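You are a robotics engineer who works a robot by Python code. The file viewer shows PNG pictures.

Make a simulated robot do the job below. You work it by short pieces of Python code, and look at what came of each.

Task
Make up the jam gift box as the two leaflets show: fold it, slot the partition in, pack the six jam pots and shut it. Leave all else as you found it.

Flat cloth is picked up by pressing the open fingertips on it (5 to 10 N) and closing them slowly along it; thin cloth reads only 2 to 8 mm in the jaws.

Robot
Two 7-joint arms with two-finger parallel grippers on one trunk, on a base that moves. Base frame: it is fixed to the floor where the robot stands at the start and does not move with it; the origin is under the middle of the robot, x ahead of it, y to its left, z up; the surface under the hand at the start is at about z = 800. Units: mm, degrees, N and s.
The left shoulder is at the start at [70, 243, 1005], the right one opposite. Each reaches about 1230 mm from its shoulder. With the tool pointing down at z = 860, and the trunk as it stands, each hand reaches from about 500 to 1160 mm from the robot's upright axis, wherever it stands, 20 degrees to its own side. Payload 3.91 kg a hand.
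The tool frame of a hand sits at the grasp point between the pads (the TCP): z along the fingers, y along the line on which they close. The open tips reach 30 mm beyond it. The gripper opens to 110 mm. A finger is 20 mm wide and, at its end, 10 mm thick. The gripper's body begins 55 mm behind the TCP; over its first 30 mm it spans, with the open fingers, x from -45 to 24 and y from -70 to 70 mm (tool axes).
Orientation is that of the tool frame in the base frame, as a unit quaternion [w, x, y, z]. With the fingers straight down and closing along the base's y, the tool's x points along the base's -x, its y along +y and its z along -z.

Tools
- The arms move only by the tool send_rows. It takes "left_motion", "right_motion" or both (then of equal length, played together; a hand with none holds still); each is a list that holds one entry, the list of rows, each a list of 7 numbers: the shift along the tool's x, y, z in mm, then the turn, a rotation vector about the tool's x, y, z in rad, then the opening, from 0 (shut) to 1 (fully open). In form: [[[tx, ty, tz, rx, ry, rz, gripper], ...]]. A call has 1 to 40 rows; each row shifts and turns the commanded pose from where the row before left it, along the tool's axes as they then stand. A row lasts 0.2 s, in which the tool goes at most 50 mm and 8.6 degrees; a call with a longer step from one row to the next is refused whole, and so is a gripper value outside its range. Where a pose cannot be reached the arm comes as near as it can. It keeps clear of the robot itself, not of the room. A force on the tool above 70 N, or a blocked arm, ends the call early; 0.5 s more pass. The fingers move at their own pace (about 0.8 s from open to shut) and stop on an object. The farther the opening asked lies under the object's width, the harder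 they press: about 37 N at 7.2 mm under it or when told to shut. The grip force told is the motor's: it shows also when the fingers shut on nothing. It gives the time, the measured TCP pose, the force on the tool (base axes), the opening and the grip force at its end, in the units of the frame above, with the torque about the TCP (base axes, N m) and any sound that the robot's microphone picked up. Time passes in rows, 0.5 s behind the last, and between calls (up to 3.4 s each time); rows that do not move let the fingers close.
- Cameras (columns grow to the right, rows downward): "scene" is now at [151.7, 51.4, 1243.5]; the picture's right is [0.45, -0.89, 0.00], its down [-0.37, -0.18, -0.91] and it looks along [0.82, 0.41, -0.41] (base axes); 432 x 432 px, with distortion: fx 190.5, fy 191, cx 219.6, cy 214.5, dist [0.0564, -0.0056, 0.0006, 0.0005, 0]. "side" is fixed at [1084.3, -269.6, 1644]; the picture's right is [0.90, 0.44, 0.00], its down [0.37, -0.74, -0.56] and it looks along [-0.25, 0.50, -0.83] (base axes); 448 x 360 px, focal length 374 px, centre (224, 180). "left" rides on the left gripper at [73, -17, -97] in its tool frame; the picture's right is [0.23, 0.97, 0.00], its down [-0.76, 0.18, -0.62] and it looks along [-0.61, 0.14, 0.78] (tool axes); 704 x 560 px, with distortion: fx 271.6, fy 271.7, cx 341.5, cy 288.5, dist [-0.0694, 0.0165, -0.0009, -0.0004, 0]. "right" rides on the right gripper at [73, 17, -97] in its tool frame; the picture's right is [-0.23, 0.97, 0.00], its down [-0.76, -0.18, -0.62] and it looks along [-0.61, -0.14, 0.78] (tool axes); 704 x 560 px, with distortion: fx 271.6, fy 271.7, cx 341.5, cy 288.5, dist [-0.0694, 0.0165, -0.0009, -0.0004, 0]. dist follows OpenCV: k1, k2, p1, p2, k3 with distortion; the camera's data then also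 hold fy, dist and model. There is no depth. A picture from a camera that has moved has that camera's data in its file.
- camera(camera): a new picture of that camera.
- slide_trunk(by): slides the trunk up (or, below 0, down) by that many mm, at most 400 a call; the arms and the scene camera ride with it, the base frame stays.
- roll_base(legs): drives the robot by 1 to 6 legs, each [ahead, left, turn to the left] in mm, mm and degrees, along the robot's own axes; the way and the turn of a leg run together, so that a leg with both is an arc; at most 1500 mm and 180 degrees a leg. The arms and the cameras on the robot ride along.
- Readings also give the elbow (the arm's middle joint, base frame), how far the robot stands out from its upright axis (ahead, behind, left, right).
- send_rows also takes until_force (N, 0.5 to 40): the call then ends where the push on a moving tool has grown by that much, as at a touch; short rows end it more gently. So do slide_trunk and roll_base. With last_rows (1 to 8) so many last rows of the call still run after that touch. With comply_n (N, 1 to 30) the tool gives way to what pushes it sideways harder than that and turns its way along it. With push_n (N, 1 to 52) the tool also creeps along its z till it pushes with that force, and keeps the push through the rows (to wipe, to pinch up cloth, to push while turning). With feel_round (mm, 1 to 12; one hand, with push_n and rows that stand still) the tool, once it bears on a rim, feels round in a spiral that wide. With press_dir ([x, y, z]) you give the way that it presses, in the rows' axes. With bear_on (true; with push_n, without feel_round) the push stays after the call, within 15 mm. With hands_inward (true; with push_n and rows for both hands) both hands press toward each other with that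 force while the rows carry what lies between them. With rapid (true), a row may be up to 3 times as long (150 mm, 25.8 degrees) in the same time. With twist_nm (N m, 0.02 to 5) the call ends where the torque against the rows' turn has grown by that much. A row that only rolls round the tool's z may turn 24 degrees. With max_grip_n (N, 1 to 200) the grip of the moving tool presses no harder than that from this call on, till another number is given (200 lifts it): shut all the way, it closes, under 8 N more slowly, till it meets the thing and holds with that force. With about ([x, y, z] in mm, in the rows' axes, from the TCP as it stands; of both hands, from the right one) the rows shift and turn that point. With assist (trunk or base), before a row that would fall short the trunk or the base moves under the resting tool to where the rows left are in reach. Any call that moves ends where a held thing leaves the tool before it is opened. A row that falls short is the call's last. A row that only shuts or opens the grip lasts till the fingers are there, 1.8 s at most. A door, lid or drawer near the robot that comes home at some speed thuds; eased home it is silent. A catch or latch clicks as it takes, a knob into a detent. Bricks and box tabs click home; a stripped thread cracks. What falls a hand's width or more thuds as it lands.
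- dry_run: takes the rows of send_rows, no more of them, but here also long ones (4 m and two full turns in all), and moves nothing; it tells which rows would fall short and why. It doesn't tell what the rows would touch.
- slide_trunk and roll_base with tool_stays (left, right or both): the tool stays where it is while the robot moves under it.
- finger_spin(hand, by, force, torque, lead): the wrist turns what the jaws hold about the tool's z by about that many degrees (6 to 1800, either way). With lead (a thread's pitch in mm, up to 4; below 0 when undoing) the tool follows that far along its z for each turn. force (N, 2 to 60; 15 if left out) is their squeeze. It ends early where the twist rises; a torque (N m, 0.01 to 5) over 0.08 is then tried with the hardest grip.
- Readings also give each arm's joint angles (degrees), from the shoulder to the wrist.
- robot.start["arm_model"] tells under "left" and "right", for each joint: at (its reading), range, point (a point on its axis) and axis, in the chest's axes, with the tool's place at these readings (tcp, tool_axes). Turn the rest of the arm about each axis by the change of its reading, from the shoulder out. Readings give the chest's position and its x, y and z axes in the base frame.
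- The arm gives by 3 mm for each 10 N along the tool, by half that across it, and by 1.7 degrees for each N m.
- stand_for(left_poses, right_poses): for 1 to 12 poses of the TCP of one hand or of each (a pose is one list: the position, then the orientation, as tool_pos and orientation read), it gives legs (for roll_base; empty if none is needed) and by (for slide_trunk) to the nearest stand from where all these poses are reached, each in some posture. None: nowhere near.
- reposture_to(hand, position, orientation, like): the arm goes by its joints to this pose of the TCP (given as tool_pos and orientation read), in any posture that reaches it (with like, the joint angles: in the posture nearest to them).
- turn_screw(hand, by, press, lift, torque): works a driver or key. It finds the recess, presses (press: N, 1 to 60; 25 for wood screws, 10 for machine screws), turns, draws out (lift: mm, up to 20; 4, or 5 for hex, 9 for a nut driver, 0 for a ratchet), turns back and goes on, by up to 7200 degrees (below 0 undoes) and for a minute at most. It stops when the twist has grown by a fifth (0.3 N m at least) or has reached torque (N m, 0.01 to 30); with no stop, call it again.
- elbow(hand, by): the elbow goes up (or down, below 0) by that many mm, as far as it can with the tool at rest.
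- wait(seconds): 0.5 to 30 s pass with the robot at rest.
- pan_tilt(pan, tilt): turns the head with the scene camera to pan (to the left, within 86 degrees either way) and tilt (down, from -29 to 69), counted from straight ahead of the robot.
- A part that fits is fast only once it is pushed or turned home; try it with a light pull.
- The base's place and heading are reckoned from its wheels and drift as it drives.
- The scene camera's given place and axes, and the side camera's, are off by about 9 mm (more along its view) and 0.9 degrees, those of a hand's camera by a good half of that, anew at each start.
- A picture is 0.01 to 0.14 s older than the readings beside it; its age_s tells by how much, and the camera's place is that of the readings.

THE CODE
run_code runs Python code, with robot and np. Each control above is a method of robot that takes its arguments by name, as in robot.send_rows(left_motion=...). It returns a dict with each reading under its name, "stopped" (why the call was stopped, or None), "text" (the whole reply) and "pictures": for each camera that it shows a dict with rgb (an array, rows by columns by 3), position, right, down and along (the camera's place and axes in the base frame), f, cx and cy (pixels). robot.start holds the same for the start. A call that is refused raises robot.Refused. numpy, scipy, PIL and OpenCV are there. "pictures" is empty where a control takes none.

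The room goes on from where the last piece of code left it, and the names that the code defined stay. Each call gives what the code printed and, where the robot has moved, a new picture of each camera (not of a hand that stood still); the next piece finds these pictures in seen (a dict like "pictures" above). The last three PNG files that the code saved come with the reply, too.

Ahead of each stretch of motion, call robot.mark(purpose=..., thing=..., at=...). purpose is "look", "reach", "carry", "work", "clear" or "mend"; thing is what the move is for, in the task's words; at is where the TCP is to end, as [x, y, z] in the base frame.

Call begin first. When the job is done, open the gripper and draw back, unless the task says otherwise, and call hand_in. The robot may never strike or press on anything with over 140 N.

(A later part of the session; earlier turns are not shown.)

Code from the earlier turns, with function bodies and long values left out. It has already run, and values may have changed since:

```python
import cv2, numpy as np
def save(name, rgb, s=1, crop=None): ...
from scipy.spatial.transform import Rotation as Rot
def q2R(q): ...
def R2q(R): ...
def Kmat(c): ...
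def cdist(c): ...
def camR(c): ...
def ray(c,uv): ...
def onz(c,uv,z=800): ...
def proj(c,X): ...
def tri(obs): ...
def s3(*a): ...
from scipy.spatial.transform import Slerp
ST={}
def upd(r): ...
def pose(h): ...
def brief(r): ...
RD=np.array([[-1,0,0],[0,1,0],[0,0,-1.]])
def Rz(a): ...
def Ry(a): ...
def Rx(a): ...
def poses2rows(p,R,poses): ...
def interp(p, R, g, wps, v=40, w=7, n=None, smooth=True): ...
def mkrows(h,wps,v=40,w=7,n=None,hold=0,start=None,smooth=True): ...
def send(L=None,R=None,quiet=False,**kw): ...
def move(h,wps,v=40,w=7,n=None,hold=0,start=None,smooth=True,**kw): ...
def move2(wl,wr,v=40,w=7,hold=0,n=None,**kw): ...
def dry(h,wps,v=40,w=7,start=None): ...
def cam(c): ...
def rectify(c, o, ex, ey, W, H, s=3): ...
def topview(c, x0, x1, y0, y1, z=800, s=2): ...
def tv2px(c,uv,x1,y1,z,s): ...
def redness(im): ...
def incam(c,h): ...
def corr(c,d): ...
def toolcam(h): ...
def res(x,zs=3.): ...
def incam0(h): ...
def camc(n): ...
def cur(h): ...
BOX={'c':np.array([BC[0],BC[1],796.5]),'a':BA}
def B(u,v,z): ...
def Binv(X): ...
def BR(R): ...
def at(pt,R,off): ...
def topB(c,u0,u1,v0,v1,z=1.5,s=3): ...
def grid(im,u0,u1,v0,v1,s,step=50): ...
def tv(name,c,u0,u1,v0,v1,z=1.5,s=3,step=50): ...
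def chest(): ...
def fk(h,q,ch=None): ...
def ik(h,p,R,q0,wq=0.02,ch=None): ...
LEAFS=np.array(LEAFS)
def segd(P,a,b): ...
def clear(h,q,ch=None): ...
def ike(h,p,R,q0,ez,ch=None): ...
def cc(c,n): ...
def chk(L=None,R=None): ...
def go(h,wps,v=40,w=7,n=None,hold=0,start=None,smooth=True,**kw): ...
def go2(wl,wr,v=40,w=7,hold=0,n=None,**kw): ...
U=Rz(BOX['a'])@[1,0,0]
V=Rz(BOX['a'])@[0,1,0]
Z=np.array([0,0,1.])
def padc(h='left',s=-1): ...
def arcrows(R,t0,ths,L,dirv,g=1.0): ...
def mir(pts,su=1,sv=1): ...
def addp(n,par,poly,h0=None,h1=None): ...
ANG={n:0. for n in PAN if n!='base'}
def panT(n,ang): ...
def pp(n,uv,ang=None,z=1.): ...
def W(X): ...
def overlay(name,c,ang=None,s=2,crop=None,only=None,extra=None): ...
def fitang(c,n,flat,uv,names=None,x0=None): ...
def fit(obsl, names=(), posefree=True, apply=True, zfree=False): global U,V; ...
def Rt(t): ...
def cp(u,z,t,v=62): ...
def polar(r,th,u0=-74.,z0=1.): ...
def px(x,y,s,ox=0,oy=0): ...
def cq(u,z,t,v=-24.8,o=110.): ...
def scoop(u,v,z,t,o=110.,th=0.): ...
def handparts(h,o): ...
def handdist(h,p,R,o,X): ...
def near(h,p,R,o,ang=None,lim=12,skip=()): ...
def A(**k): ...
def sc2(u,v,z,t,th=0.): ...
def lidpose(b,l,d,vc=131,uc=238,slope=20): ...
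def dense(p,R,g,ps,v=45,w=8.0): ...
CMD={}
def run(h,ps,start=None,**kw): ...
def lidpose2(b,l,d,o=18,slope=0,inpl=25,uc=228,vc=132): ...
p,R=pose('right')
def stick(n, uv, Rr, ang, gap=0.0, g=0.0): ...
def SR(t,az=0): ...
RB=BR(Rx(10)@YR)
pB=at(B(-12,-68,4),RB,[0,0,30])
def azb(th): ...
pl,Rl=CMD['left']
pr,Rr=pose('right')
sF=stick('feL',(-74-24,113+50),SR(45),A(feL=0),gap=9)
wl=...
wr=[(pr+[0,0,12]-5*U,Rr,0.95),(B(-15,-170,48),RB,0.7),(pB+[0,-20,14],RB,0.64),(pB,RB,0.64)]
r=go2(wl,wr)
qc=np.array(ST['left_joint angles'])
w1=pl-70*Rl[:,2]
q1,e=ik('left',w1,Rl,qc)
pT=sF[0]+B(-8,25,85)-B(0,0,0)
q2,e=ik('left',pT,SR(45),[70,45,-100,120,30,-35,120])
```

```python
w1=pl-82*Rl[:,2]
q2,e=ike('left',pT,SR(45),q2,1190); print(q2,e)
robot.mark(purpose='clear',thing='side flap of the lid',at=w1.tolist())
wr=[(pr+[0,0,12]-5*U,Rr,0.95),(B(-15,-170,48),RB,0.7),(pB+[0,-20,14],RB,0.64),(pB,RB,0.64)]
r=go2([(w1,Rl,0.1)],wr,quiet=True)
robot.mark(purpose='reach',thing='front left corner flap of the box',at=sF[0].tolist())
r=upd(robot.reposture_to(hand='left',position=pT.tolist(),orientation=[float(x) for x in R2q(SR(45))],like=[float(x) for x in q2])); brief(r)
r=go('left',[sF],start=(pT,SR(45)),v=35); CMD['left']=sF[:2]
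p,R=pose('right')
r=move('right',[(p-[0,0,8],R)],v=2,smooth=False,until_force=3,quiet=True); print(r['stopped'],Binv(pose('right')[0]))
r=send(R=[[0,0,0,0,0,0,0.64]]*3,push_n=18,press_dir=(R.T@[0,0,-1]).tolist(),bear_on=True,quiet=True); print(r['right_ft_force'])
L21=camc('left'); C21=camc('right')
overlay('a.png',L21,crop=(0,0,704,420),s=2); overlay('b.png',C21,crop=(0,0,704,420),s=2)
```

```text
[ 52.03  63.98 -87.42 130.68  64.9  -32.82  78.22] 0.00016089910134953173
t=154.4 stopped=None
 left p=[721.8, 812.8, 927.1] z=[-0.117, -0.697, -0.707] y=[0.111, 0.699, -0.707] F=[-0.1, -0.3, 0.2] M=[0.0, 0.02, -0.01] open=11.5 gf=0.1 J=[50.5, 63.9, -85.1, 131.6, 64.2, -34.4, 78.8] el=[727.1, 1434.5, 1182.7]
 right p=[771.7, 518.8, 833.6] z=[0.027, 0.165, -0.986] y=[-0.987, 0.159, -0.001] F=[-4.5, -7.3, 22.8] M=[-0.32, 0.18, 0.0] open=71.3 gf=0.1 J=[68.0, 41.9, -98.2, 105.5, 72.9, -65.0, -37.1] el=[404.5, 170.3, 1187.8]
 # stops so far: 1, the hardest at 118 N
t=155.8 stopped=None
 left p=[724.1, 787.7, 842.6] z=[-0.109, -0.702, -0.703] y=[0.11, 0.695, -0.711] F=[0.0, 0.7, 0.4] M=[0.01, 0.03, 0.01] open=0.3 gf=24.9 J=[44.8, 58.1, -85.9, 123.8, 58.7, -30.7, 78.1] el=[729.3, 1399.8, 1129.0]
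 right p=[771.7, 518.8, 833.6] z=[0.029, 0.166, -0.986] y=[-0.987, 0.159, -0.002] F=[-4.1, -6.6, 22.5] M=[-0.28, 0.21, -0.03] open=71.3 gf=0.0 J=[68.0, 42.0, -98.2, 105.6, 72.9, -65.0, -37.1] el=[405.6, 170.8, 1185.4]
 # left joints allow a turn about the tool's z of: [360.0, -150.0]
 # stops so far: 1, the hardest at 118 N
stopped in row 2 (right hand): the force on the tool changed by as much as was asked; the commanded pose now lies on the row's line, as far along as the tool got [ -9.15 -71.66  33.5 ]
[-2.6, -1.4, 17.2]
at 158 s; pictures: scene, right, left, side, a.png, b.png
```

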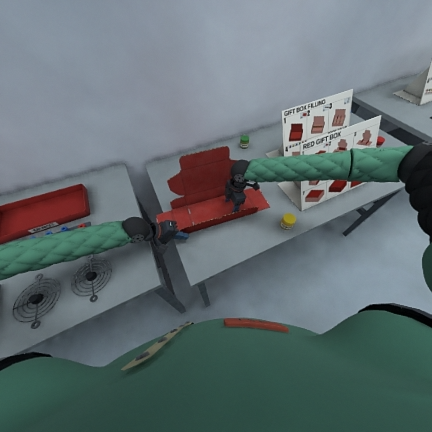

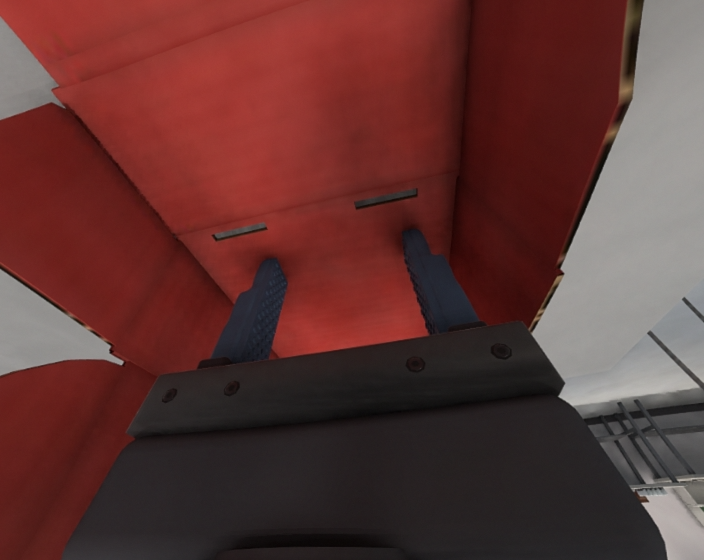

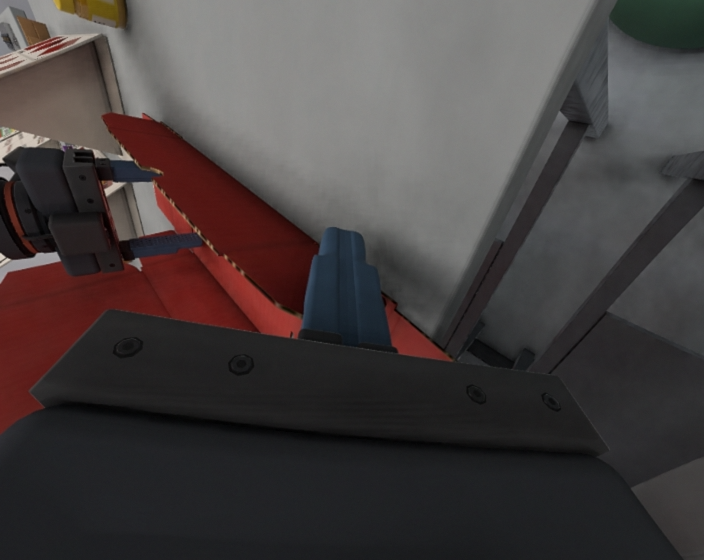

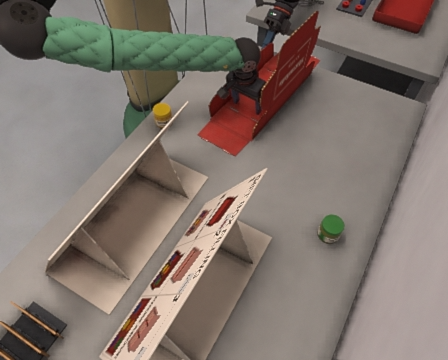

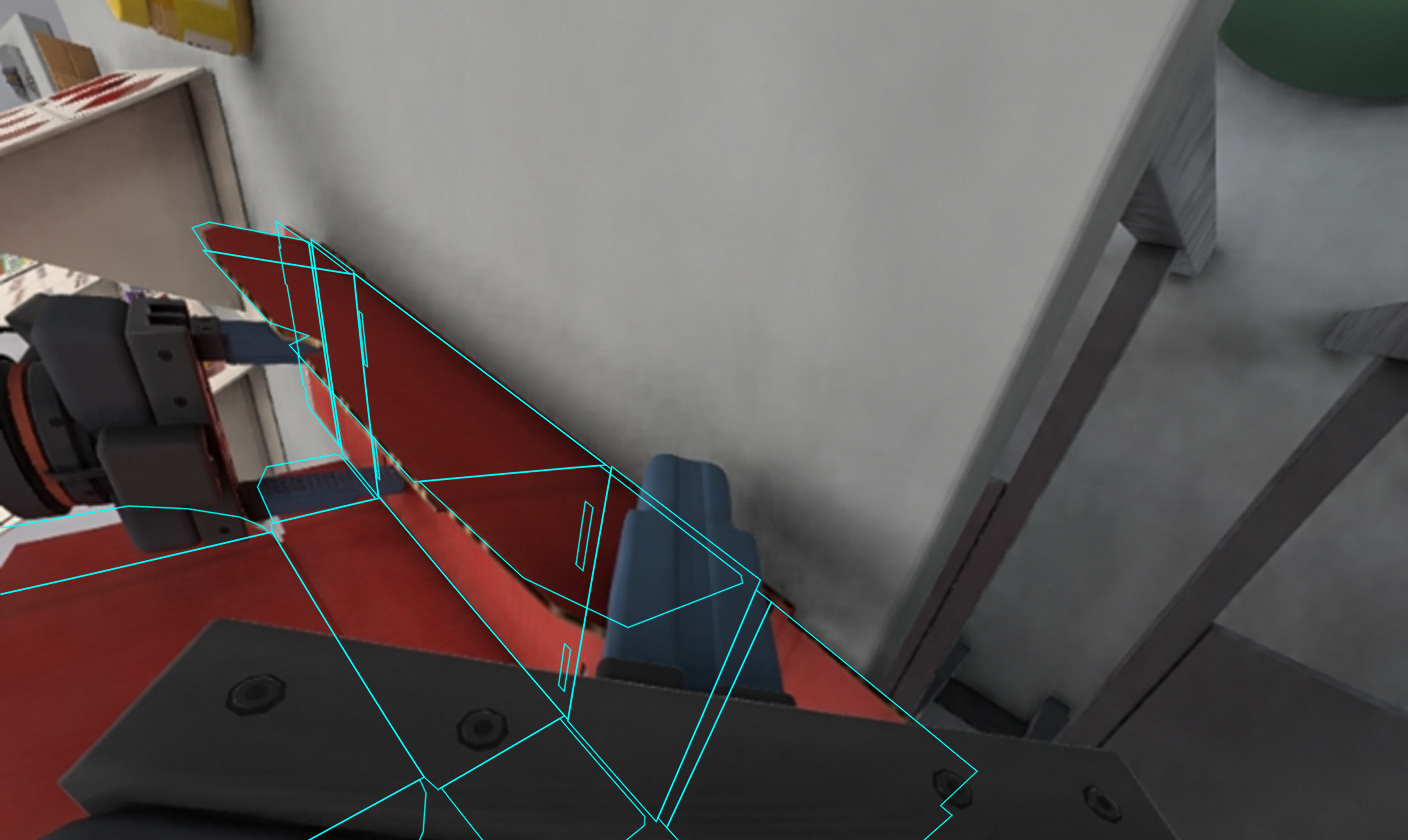

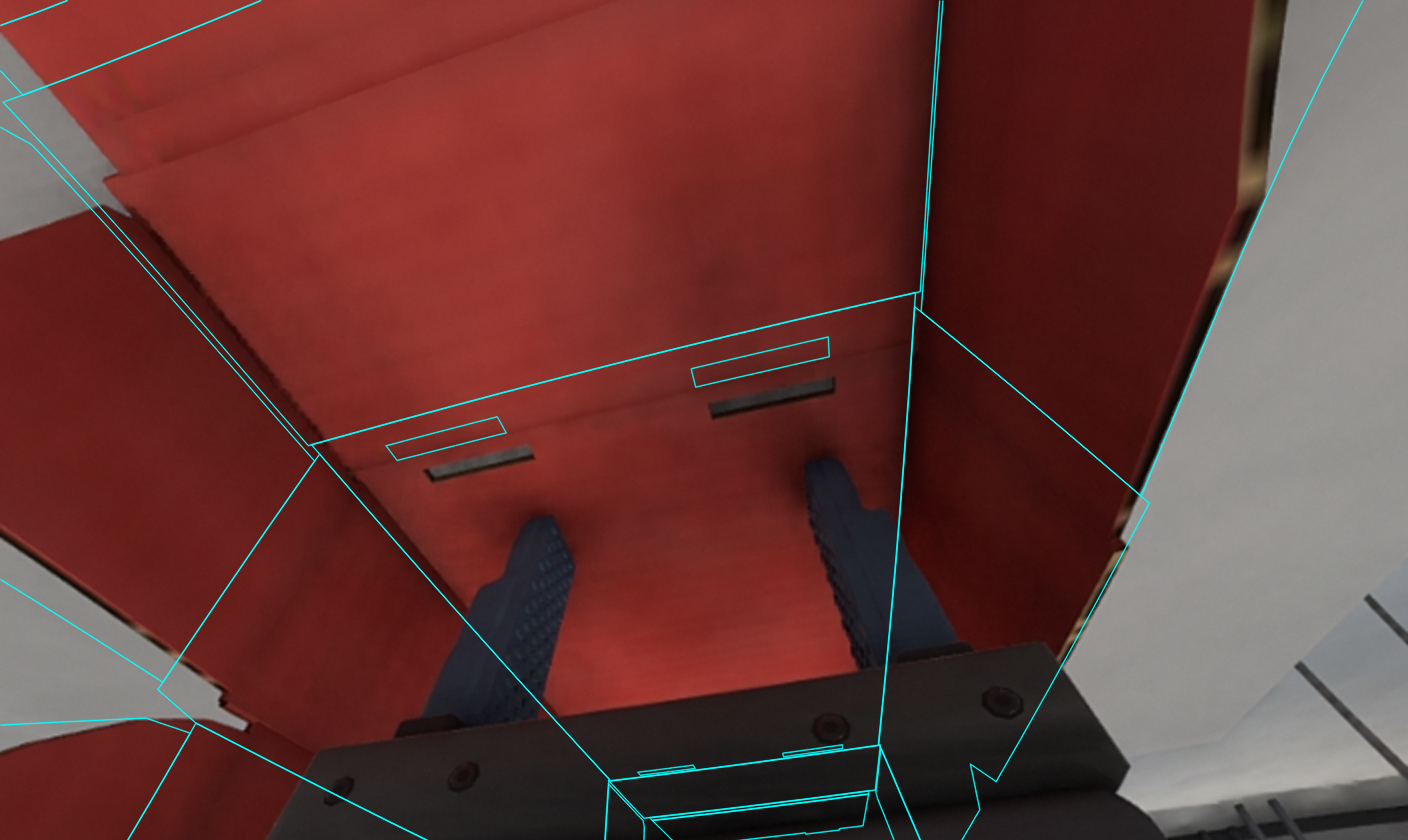

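```python
fit([(C21,'base',(54,-111),px(423,470,2)),(C21,'base',(23.5,-106.3),px(535,458,2)),(C21,'base',(-23.5,-106.3),px(712,419,2)),(C21,'base',(-54,-106.3),px(835,391,2)),(C21,'front',(-142,-113),px(1122,547,2)),(C21,'outR',(75,-185),px(103,179,2)),(C21,'lid',(145,-104),px(249,729,2)),
     (L21,'outL',(-75,185),px(793,606,2)),(L21,'front',(-142,113),px(437,510,2)),(L21,'feR',(-125.5,-183),px(204,229,2))],['front','back'])
print(BOX,Binv(pose('left')[0]+30*pose('left')[1][:,2]))
overlay('a.png',L21,crop=(0,0,704,420),s=2)
```

```text
shift [-0.19 10.78 -0.48 -0.  ] {'front': 84.5, 'back': 89.0} res [1.8 2.4 2.4 3.6 7.  7.4 7.5 2.8 2.4 5.2]
{'c': array([792.16, 599.62, 801.  ]), 'a': np.float64(-9.486739174346841)} [-98.54 151.54  20.7 ]
at 158 s; pictures: a.png
```

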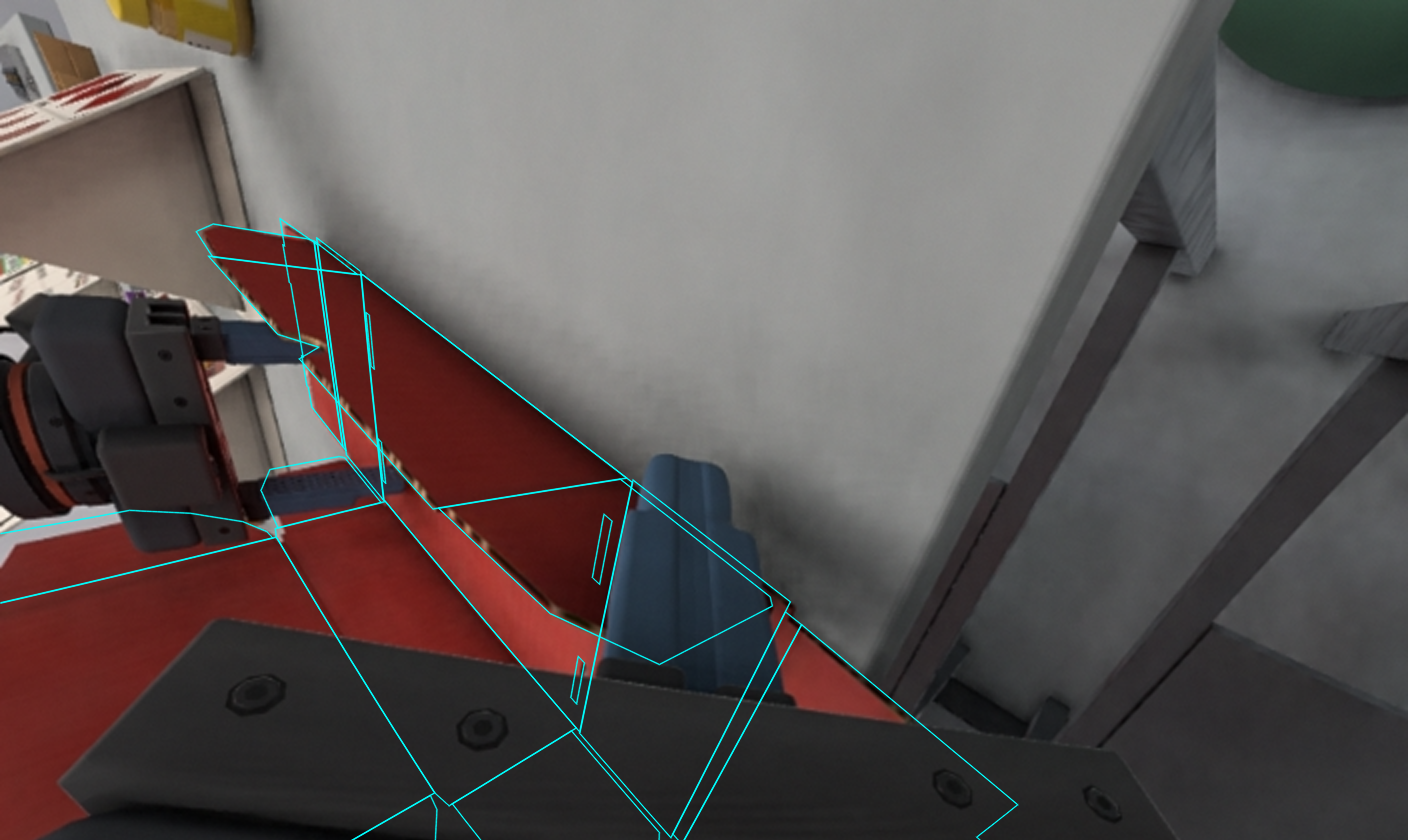

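```python
def fear(th,gap=0): return stick('feL',(-74-22,113+49),SR(45,-10*th/137),A(feL=th),gap)
ps=[fear(0,2)]+[fear(t) for t in(8,20,34,49,64,79,94,108,120,130,136,137,130,116,100)]+[fear(90,6),fear(88,16)]
robot.mark(purpose='work',thing='front left corner flap of the box',at=fear(137)[0].tolist())
r=run('left',ps,start=CMD['left'])
ANG['feL']=92
L22=camc('left'); C22=camc('right')
overlay('a.png',L22,crop=(0,0,704,420),s=2); overlay('b.png',camc('scene'),crop=(130,130,300,260),s=7)
```

```text
t=161.5 stopped=None
 left p=[785.6, 763.3, 843.8] z=[-0.191, -0.684, -0.704] y=[0.195, 0.677, -0.71] F=[-1.0, -0.2, 0.0] M=[-0.02, -0.01, 0.03] open=0.3 gf=25.5 J=[52.4, 54.8, -88.7, 115.5, 80.8, -31.9, 56.2] el=[764.0, 1368.2, 1140.4]
 right p=[772.0, 519.7, 834.3] z=[0.028, 0.173, -0.985] y=[-0.987, 0.16, -0.0] F=[-3.1, -0.6, 18.4] M=[-0.11, 0.13, -0.03] open=70.7 gf=0.0 J=[67.7, 42.1, -97.8, 105.7, 72.9, -64.9, -37.2] el=[404.4, 173.9, 1182.9]
 # left joints allow a turn about the tool's z of: [230.0, -120.0]
 # stops so far: 1, the hardest at 118 N
at 162 s; pictures: scene, left, side, a.png, b.png
```

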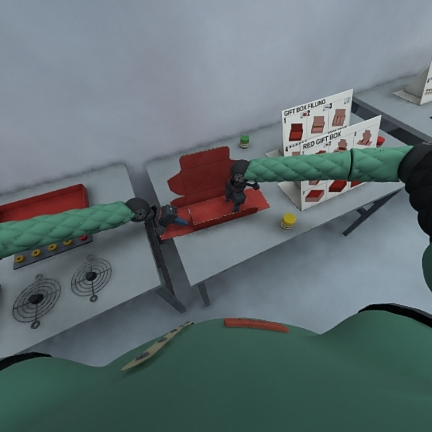

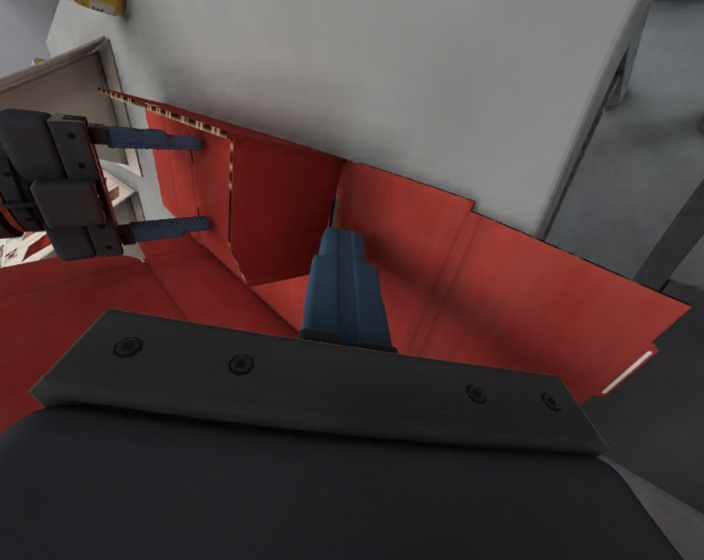

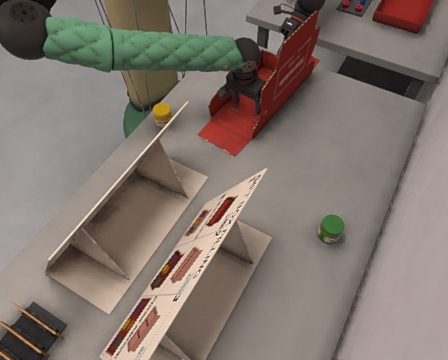

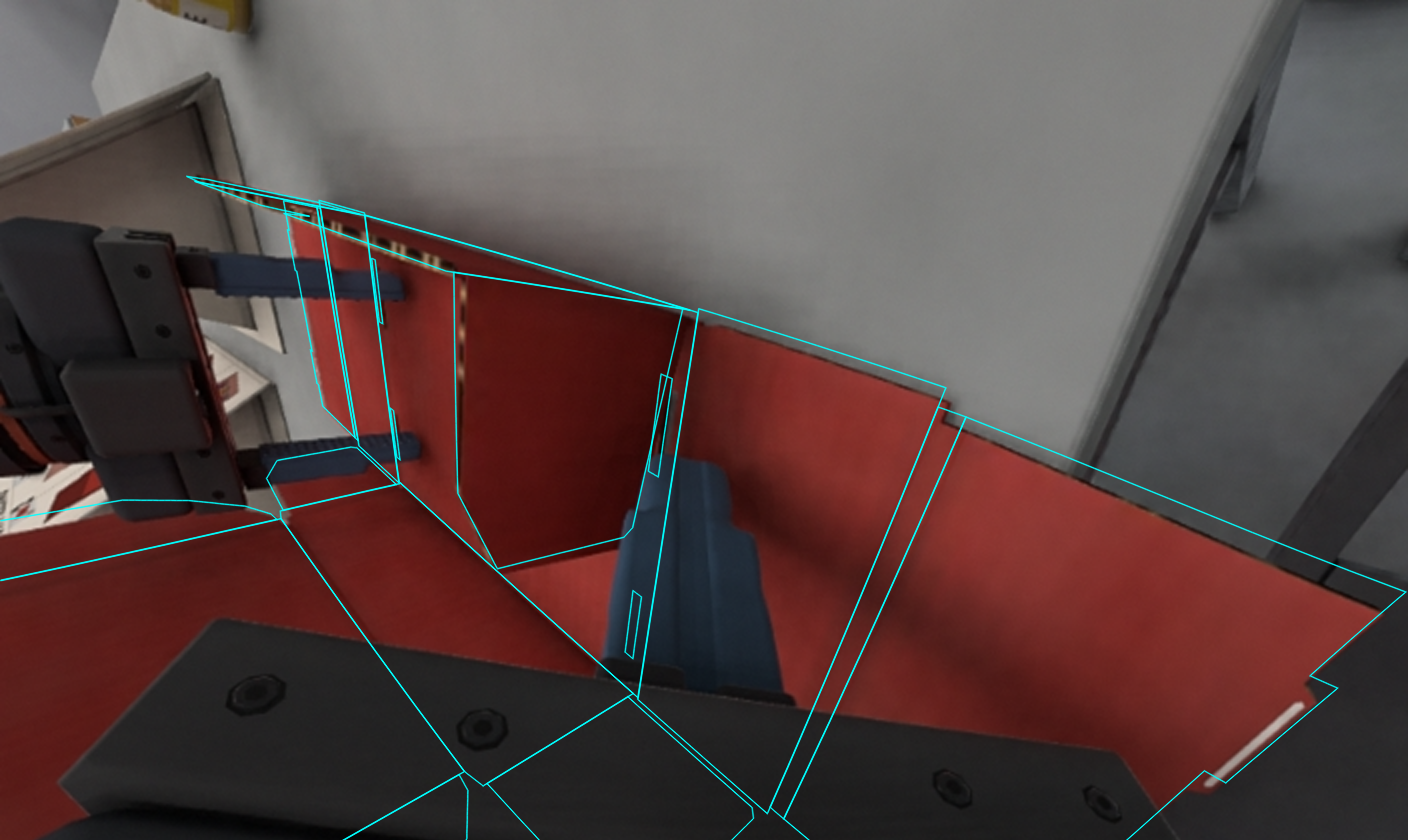

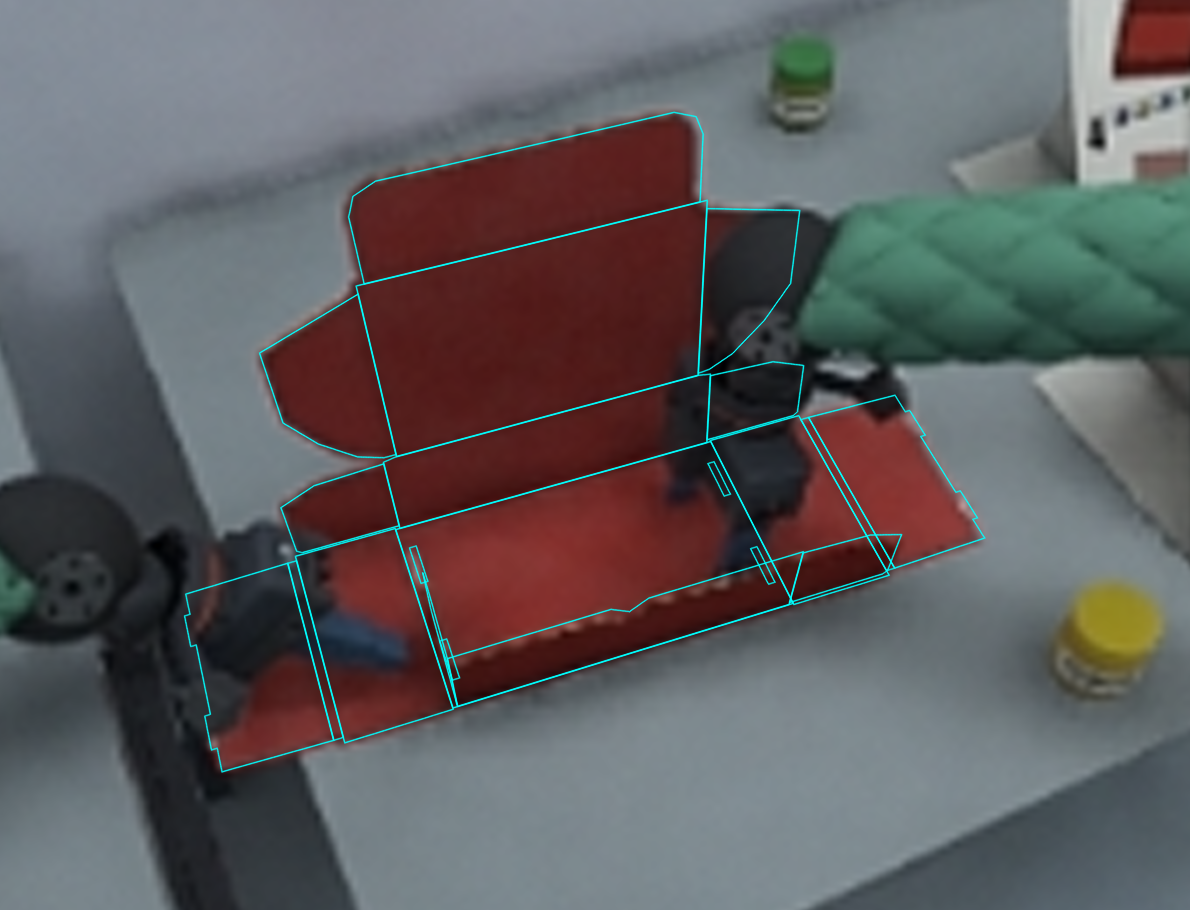

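```python
fit([(L22,'outL',(-75,185),px(950,403,2)),(L22,'inL',(-69,259),px(1382,610,2)),(L22,'front',(-142,113),px(461,274,2)),(L22,'feL',(-125.5,183),px(494,573,2)),(L22,'feR',(-125.5,-183),px(194,179,2)),(L22,'lid',(145,-104),px(288,522,2)),(L22,'inR',(69,-259),px(325,408,2))],['front','feL'])
NB=np.array([(x,y,837.) for x in np.arange(584,1290,6.) for y in (921-(x-584)*0.042+d for d in(0,10,20,35,50,70,100,130,160))])
def envd(h,p,R,o):
    d=handdist(h,p,R,o,NB); k=min(d,key=d.get); d2=handdist(h,p,R,o,LEAFS); k2=min(d2,key=d2.get)
    return (k,round(float(d[k]))),(k2,round(float(d2[k2])))
def bear(th,gap=0): return stick('beL',(74+24,113+49),SR(53,azb(th)),A(beL=th),gap)
p,R=CMD['left']
wps=[(at(B(10,172,55),SR(50),[0,0,30]),SR(50),0.),(at(B(70,182,78),SR(53),[0,0,30]),SR(53),0.),(at(B(95,178,66),SR(53),[0,0,30]),SR(53),0.),bear(0,7)]
app=interp(p,R,0.,wps,32,7)
for t in app: print(np.round(Binv(t[0]+30*t[1][:,2])),near('left',t[0],t[1],0,lim=8),envd('left',t[0],t[1],0)[0])
```

```text
shift [ 2.33 -0.45 -0.25 -0.  ] {'front': 82.5, 'feL': 91.1} res [4.8 1.9 6.5 1.7 7.  3.4 1.3]
[-31. 143.  26.] [] ('body', 37)
[-15. 154.  37.] [] ('body', 34)
[  5. 169.  52.] [] ('body', 33)
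[ 30. 175.  63.] [] ('body', 37)
[ 57. 180.  73.] [] ('body', 42)
[ 83. 180.  72.] [] ('body', 43)
[ 94. 173.  52.] [] ('body', 32)
[ 93. 165.  33.] [] ('housing', 25)
[ 93. 161.  23.] [('beL', 'tip+', 7.9), ('beL', 'tip-', 7.7), ('beL', 'fin-', 6.6)] ('housing', 19)
at 162 s; pictures: none, as the robot has not moved
```

```python
robot.mark(purpose='reach',thing='back left corner flap of the box',at=bear(0,7)[0].tolist())
r=run('left',app,start=CMD['left'],quiet=True)
ps=[bear(0,1)]+[bear(t) for t in(8,20,34,49,64,79,94,108,120,130,137,138,131,117,101)]+[bear(90,6),bear(88,16)]
robot.mark(purpose='work',thing='back left corner flap of the box',at=bear(138)[0].tolist())
r=run('left',ps,start=CMD['left'])
ANG['beL']=92
L23=camc('left')
overlay('a.png',L23,crop=(0,0,704,420),s=2); overlay('b.png',camc('scene'),crop=(130,130,300,260),s=7)
```

```text
t=167.7 stopped=None
 left p=[843.0, 755.8, 840.4] z=[0.228, -0.767, -0.599] y=[-0.172, 0.574, -0.8] F=[-0.2, 0.3, 0.3] M=[-0.05, 0.0, -0.01] open=0.3 gf=25.6 J=[32.4, 52.8, -67.6, 116.0, 35.1, -28.9, 107.5] el=[694.5, 1382.3, 1056.3]
 right p=[772.1, 519.7, 834.3] z=[0.028, 0.173, -0.985] y=[-0.987, 0.16, -0.0] F=[-2.9, -0.8, 18.4] M=[-0.11, 0.16, 0.0] open=70.7 gf=0.0 J=[67.7, 42.0, -97.8, 105.6, 73.0, -65.0, -37.2] el=[402.7, 172.1, 1183.8]
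 # left joints allow a turn about the tool's z of: [360.0, -130.0]
 # stops so far: 1, the hardest at 118 N
at 168 s; pictures: scene, left, side, a.png, b.png
```

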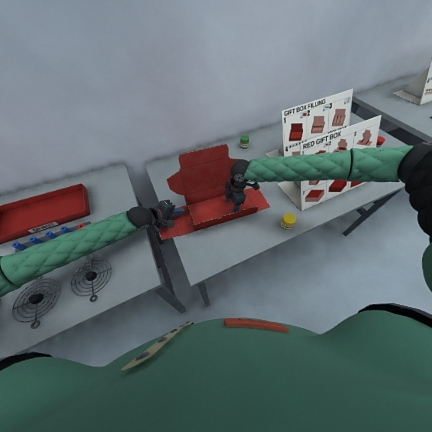

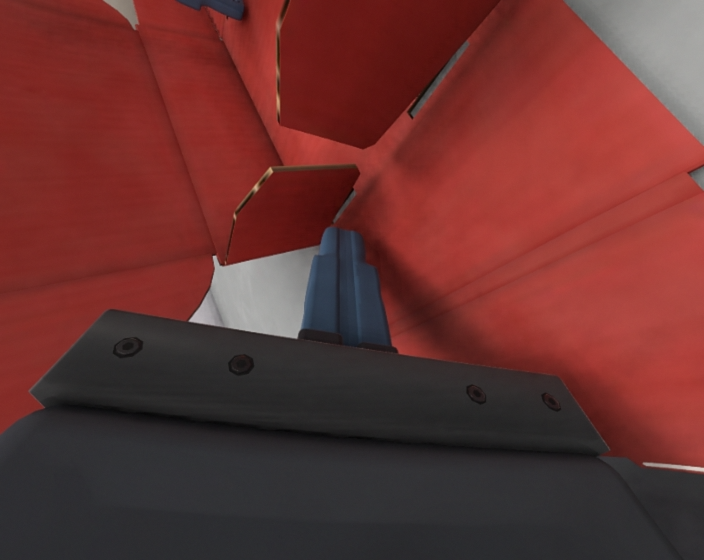

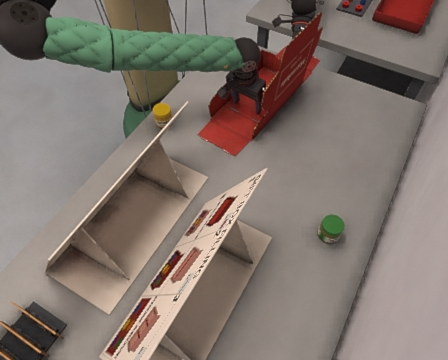

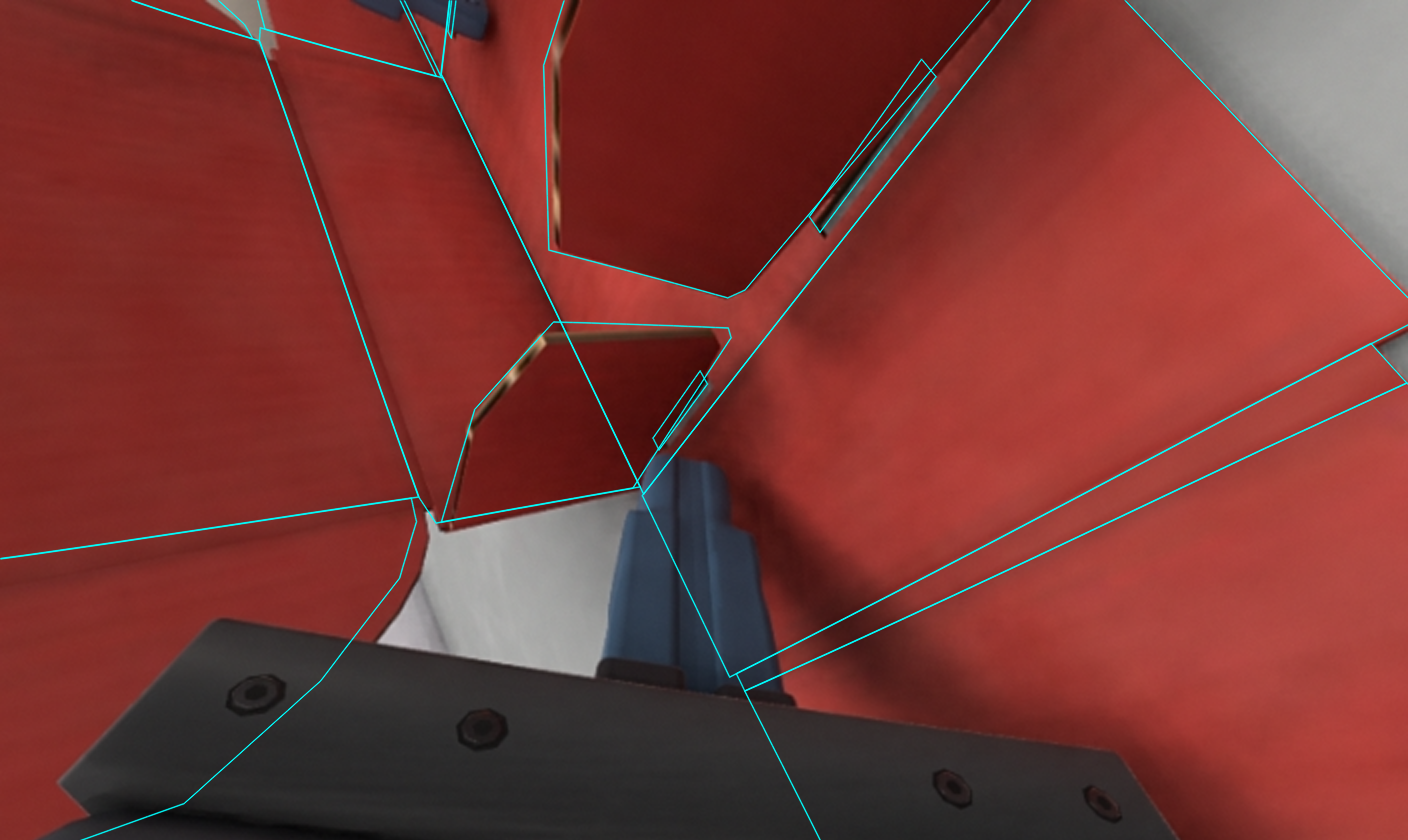

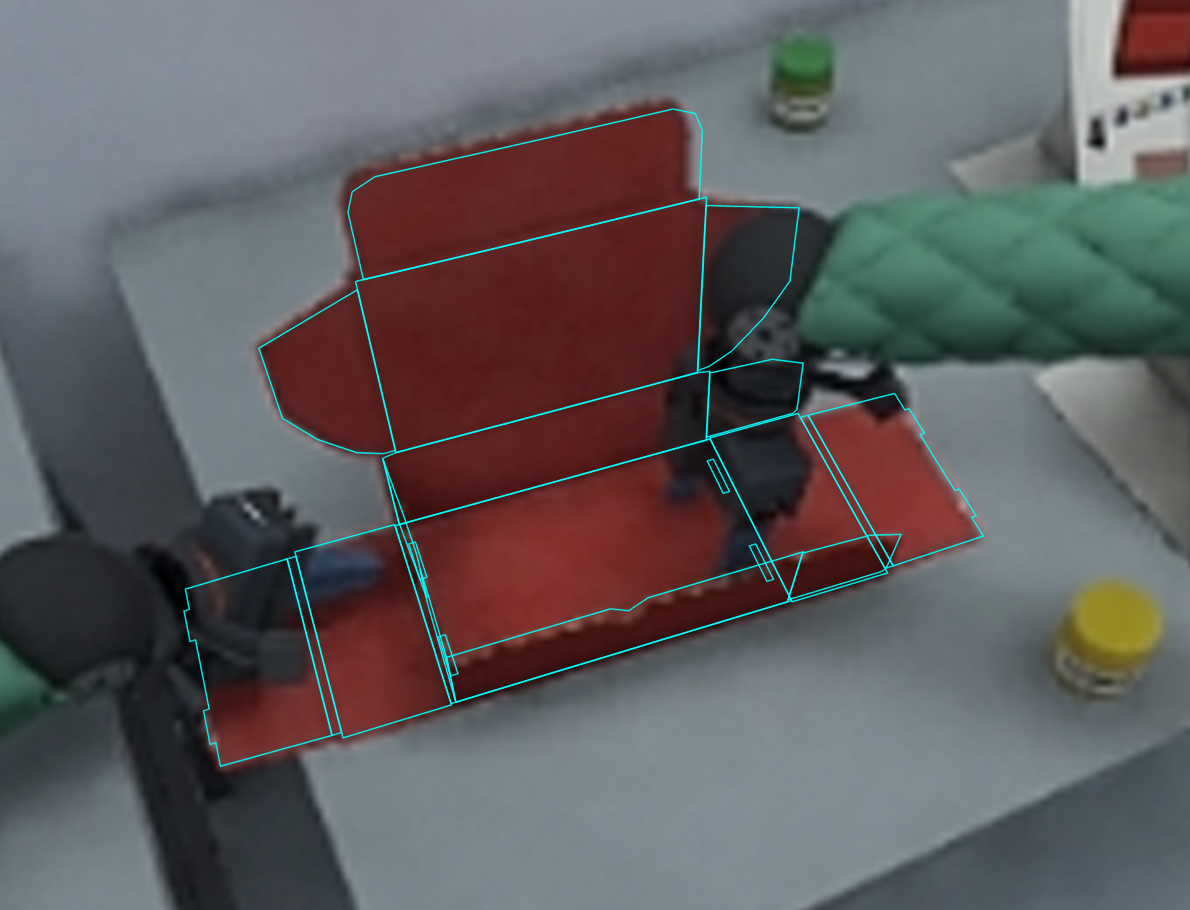

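```python
fit([(L23,'base',(-23.5,111),px(825,238,2)),(L23,'base',(-54,111),px(938,84,2)),(L23,'feL',(-125.5,183),px(557,248,2)),(L23,'beL',(126.5,183),px(547,337,2)),(L23,'beL',(138.5,159),px(472,424,2)),(L23,'back',(143,113),px(447,529,2)),(L23,'lid',(145,104),px(430,511,2)),(L23,'lid',(145,-104),px(272,58,2)),(L23,'topL',(-71,185),px(1376,347,2))],['feL','beL','back'])
def sideR(s,tau): return BR(Rx(-s*tau)@RD)
def sA(s,b,t):
    k='L' if s>0 else 'R'; return A(**{'out'+k:b,'top'+k:t,'in'+k:t})
def side_edge(s,b,t,tau,e,du=-5,push=0.):
    k='L' if s>0 else 'R'; X=pp('in'+k,(du,s*259),sA(s,b,t),z=0)[0]+[0,-s*push,0]; Rr=sideR(s,tau)
    return (at(W(X),Rr,[0,-s*10,30-e]),Rr,0.)
def side_tip(s,b,t,tau,rr,o=None,gapA=3.,du=-5):
    k='L' if s>0 else 'R'; a=sA(s,b,t); Rp,_=panT('in'+k,a); nrm=Rp@np.array([0,0,-1.]); X=pp('in'+k,(du,s*(191+rr)),a,z=0)[0]
    Rb=Rx(-s*tau)@RD
    C=np.array([(0,-s*y,z) for y,z in((0,30),(6,30),(8.5,29),(10,26))])@Rb.T; d=C@nrm; wg=np.exp(-(d-d.min())/1.0); c=(C*wg[:,None]).sum(0)/wg.sum(); c=c+nrm*(d.min()-c@nrm)
    q=X-c   # where the TCP would be with no opening
    if o is None: o=(117+gapA-s*(q+Rb@[0,0,30])[1])/np.cos(np.radians(tau))
    return (W(q+Rb@np.array([0,s*o/2,0])),BR(Rb),o/110)
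def show(h,s,lst,angs):
    for t,a in zip(lst,angs):
        o=t[2]*110; print(np.round(Binv(t[0]+t[1]@[0,-s*o/2,30]))[1:],'A',np.round(Binv(t[0]+t[1]@[0,s*o/2,30]))[1:],round(o,1),near(h,t[0],t[1],o,a,3),envd(h,t[0],t[1],o))
E1=[(0,0,24,11,-5),(0,0,24,11,1.5),(1.5,1,27,12,2),(3.5,2.5,33,14,2),(7,4.5,40,17,1.5),(11,7.5,46,20,1),(16,10,50,22,0),(22,13,48,24,0)]
T1=[(30,11,40,45,0),(40,8,34,45,0),(50,7,30,45,0),(60,7,27,45,0),(70,7,25,45,0),(80,7,24,45,0),(88,7,24,45,0),(90,11,24,45,0),(90,17,24,45,8),(90,24,24,45,20),(90,31,24,45,34),(90,38,23,45,47),(90,45,22,45),(89,52,16,45),(89,59,10,45),(89,66,5,45),(89,72,2,45),(89,78,0,45),(89,83,0,45)]
show('left',1,[side_edge(1,*x[:4],push=x[4]) for x in E1],[sA(1,*x[:2]) for x in E1])
show('left',1,[side_tip(1,*x) for x in T1],[sA(1,*x[:2]) for x in T1])
```

```text
shift [ 1.17  1.46  0.46 -0.  ] {'feL': 92.3, 'beL': 91.2, 'back': 87.4} res [1.9 2.3 4.3 0.3 0.5 5.1 5.2 5.1 4. ]
[269. -14.] A [269. -14.] 0.0 [] (('body', -1), ('body', 620))
[262. -14.] A [262. -14.] 0.0 [('inL', 'tip-', -1.0)] (('body', -1), ('body', 613))
[260.  -9.] A [260.  -9.] 0.0 [('inL', 'tip-', -1.3)] (('body', -1), ('body', 616))
[257.  -2.] A [257.  -2.] 0.0 [('inL', 'tip-', -1.0)] (('body', -4), ('body', 624))
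[251.   9.] A [251.   9.] 0.0 [('inL', 'tip-', -0.3)] (('body', -5), ('body', 631))
[243.  24.] A [243.  24.] 0.0 [('inL', 'tip-', 0.3)] (('body', -3), ('tip-', 625))
[233.  40.] A [233.  40.] 0.0 [('inL', 'tip-', 1.0)] (('body', 4), ('tip-', 614))
[220.  57.] A [220.  57.] 0.0 [('inL', 'tip-', -1.1)] (('body', 24), ('tip-', 599))
[214.  65.] A [214.  65.] 0.0 [('inL', 'tip-', 0.9)] (('body', 48), ('body', 590))
[205.  78.] A [205.  78.] 0.0 [('inL', 'tip-', 1.0)] (('body', 72), ('body', 569))
[191.  91.] A [191.  91.] 0.0 [('inL', 'tip-', 0.9)] (('body', 94), ('body', 546))
[174. 102.] A [174. 102.] 0.0 [('inL', 'tip-', 0.6)] (('body', 114), ('body', 522))
[154. 110.] A [154. 110.] 0.0 [('inL', 'tip-', 0.1)] (('body', 132), ('body', 499))
[134. 114.] A [134. 114.] 0.0 [('inL', 'tip-', -0.5)] (('body', 147), ('body', 476))
[117. 115.] A [117. 115.] 0.0 [('inL', 'tip-', -0.2)] (('body', 157), ('body', 459))
[106. 114.] A [106. 114.] 0.0 [('inL', 'tip-', 0.4)] (('body', 162), ('body', 449))
[ 97. 110.] A [104. 107.] 8.0 [('inL', 'tip-', 0.8)] (('body', 162), ('body', 443))
[ 87. 103.] A [105.  95.] 20.0 [('inL', 'tip-', -0.0)] (('body', 159), ('body', 439))
[78. 95.] A [109.  81.] 34.0 [('inL', 'tip-', 0.9)] (('body', 153), ('body', 438))
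[71. 86.] A [114.  68.] 47.0 [('outL', 'tip+', -1.1), ('topL', 'tip+', -0.8), ('inL', 'tip-', 1.2)] (('body', 148), ('body', 436))
[67. 75.] A [120.  54.] 56.7 [('inL', 'tip-', 1.1)] (('body', 142), ('body', 436))
[69. 65.] A [120.  50.] 53.3 [('inL', 'tip-', 1.2)] (('body', 148), ('body', 426))
[72. 54.] A [120.  45.] 49.1 [('inL', 'tip-', 1.3)] (('body', 153), ('body', 418))
[77. 44.] A [120.  40.] 43.0 [('inL', 'tip-', 1.4)] (('body', 156), ('body', 414))
[84. 37.] A [120.  35.] 36.4 [('inL', 'tip-', 1.4)] (('body', 156), ('body', 412))
[91. 31.] A [120.  31.] 28.6 [('outL', 'tip+', 2.9), ('outL', 'fin+', 2.8), ('topL', 'fin+', 2.8), ('inL', 'tip-', 1.3)] (('body', 154), ('body', 412))
[99. 28.] A [120.  28.] 21.3 [('outL', 'tip+', 3.0), ('outL', 'fin+', 2.8), ('topL', 'fin+', 2.8), ('inL', 'tip-', 1.2)] (('body', 149), ('body', 416))
at 168 s; pictures: none, as the robot has not moved
```

```python
E1=[(0,0,15,11,-6),(0,0,15,11,1.5),(1.5,1,18,11,2.5),(3.5,2.5,23,12,2.5),(6,4.5,29,12,2.5),(9,7,35,14,2),(13,10,42,16,1.5),(18,12,46,20,0.5),(24,13,45,24,0)]
EP=[side_edge(1,*x[:4],push=x[4]) for x in E1]
show('left',1,EP,[sA(1,*x[:2]) for x in E1])
p,R=CMD['left']
wps=[(at(B(10,215,60),sideR(1,30),[0,0,30]),sideR(1,30),0.),(EP[0][0]+38*Z+4*V,EP[0][1],0.),EP[0]]
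app=interp(p,R,0.,wps,35,7)
for t in app: print(np.round(Binv(t[0]+30*t[1][:,2])),near('left',t[0],t[1],0,lim=8),envd('left',t[0],t[1],0)[0])
print(robot.dry_run(left_motion=[poses2rows(p,R,app+EP+[side_tip(1,*x) for x in T1[:12]])])['text'])
```

```text
[272. -13.] A [272. -13.] 0.0 [] (('fin+', 9), ('body', 607))
[264. -13.] A [264. -13.] 0.0 [('inL', 'tip-', -1.2)] (('body', 14), ('body', 599))
[263.  -7.] A [263.  -7.] 0.0 [('inL', 'tip-', -2.0)] (('body', 16), ('body', 602))
[260.  -0.] A [260.  -0.] 0.0 [('inL', 'tip-', -1.8)] (('body', 14), ('body', 608))
[257.  11.] A [257.  11.] 0.0 [('inL', 'tip-', -1.5)] (('body', 14), ('body', 615))
[251.  22.] A [251.  22.] 0.0 [('inL', 'tip-', -0.8)] (('body', 14), ('body', 620))
[242.  36.] A [242.  36.] 0.0 [('inL', 'tip-', -0.1)] (('body', 15), ('tip-', 622))
[230.  49.] A [230.  49.] 0.0 [('inL', 'tip-', 0.7)] (('body', 20), ('tip-', 610))
[218.  60.] A [218.  60.] 0.0 [('inL', 'tip-', -0.7)] (('body', 33), ('tip-', 597))
[ 32. 143.  21.] [] ('housing', 24)
[ 29. 153.  27.] [] ('body', 26)
[ 24. 166.  34.] [] ('body', 30)
[ 20. 180.  41.] [] ('body', 33)
[ 16. 194.  49.] [] ('body', 41)
[ 12. 209.  57.] [] ('body', 55)
[  7. 229.  52.] [] ('body', 60)
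[  0. 254.  37.] [] ('fin+', 41)
[ -5. 275.  21.] [] ('fin+', 18)
[ -5. 273.  -2.] [('inL', 'tip-', 4.4)] ('fin+', 10)
[ -5. 272. -13.] [('inL', 'tip-', 6.1)] ('fin+', 9)
every row is in reach
at 168 s; pictures: scene, side
```

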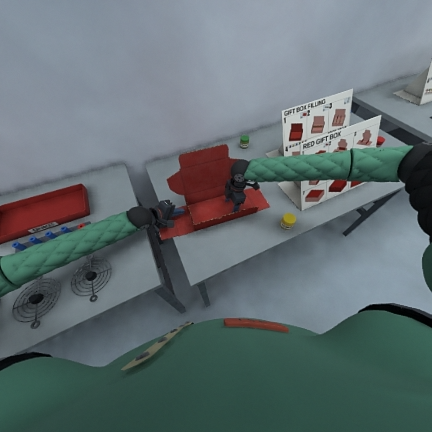

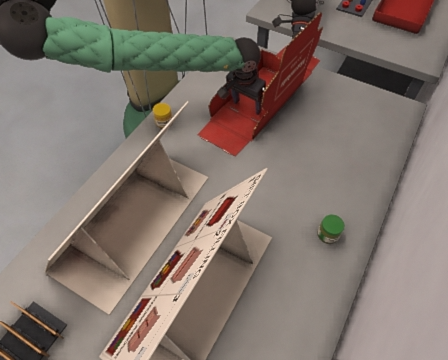

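```python
hov=(EP[0][0]+30*Z+2*V,EP[0][1],0.)
app=interp(p,R,0.,[wps[0],hov],35,7)
robot.mark(purpose='reach',thing='left side wall of the box',at=EP[0][0].tolist())
r=run('left',app,start=CMD['left'])
L24=camc('left')
overlay('a.png',L24,crop=(0,0,704,420),s=2,extra=[[[600,920.3,837],[1000,903.5,837],[1000,1000,837],[600,1000,837]]])
```

```text
t=170.1 stopped=None
 left p=[835.0, 881.3, 847.4] z=[-0.041, -0.261, -0.964] y=[0.153, 0.952, -0.264] F=[0.3, 0.3, 1.2] M=[-0.02, -0.02, -0.04] open=0.3 gf=25.6 J=[56.6, 60.4, -88.5, 118.9, 65.4, -59.4, 74.0] el=[759.8, 1404.7, 1187.6]
 right p=[772.1, 519.8, 834.2] z=[0.028, 0.17, -0.985] y=[-0.987, 0.16, -0.0] F=[-1.8, -1.4, 18.9] M=[-0.1, 0.17, -0.05] open=70.7 gf=0.1 J=[67.6, 42.0, -97.9, 105.6, 72.9, -65.0, -37.2] el=[405.9, 174.6, 1183.1]
 # left joints allow a turn about the tool's z of: [250.0, -100.0]
 # stops so far: 1, the hardest at 118 N
at 170 s; pictures: scene, left, side, a.png
```

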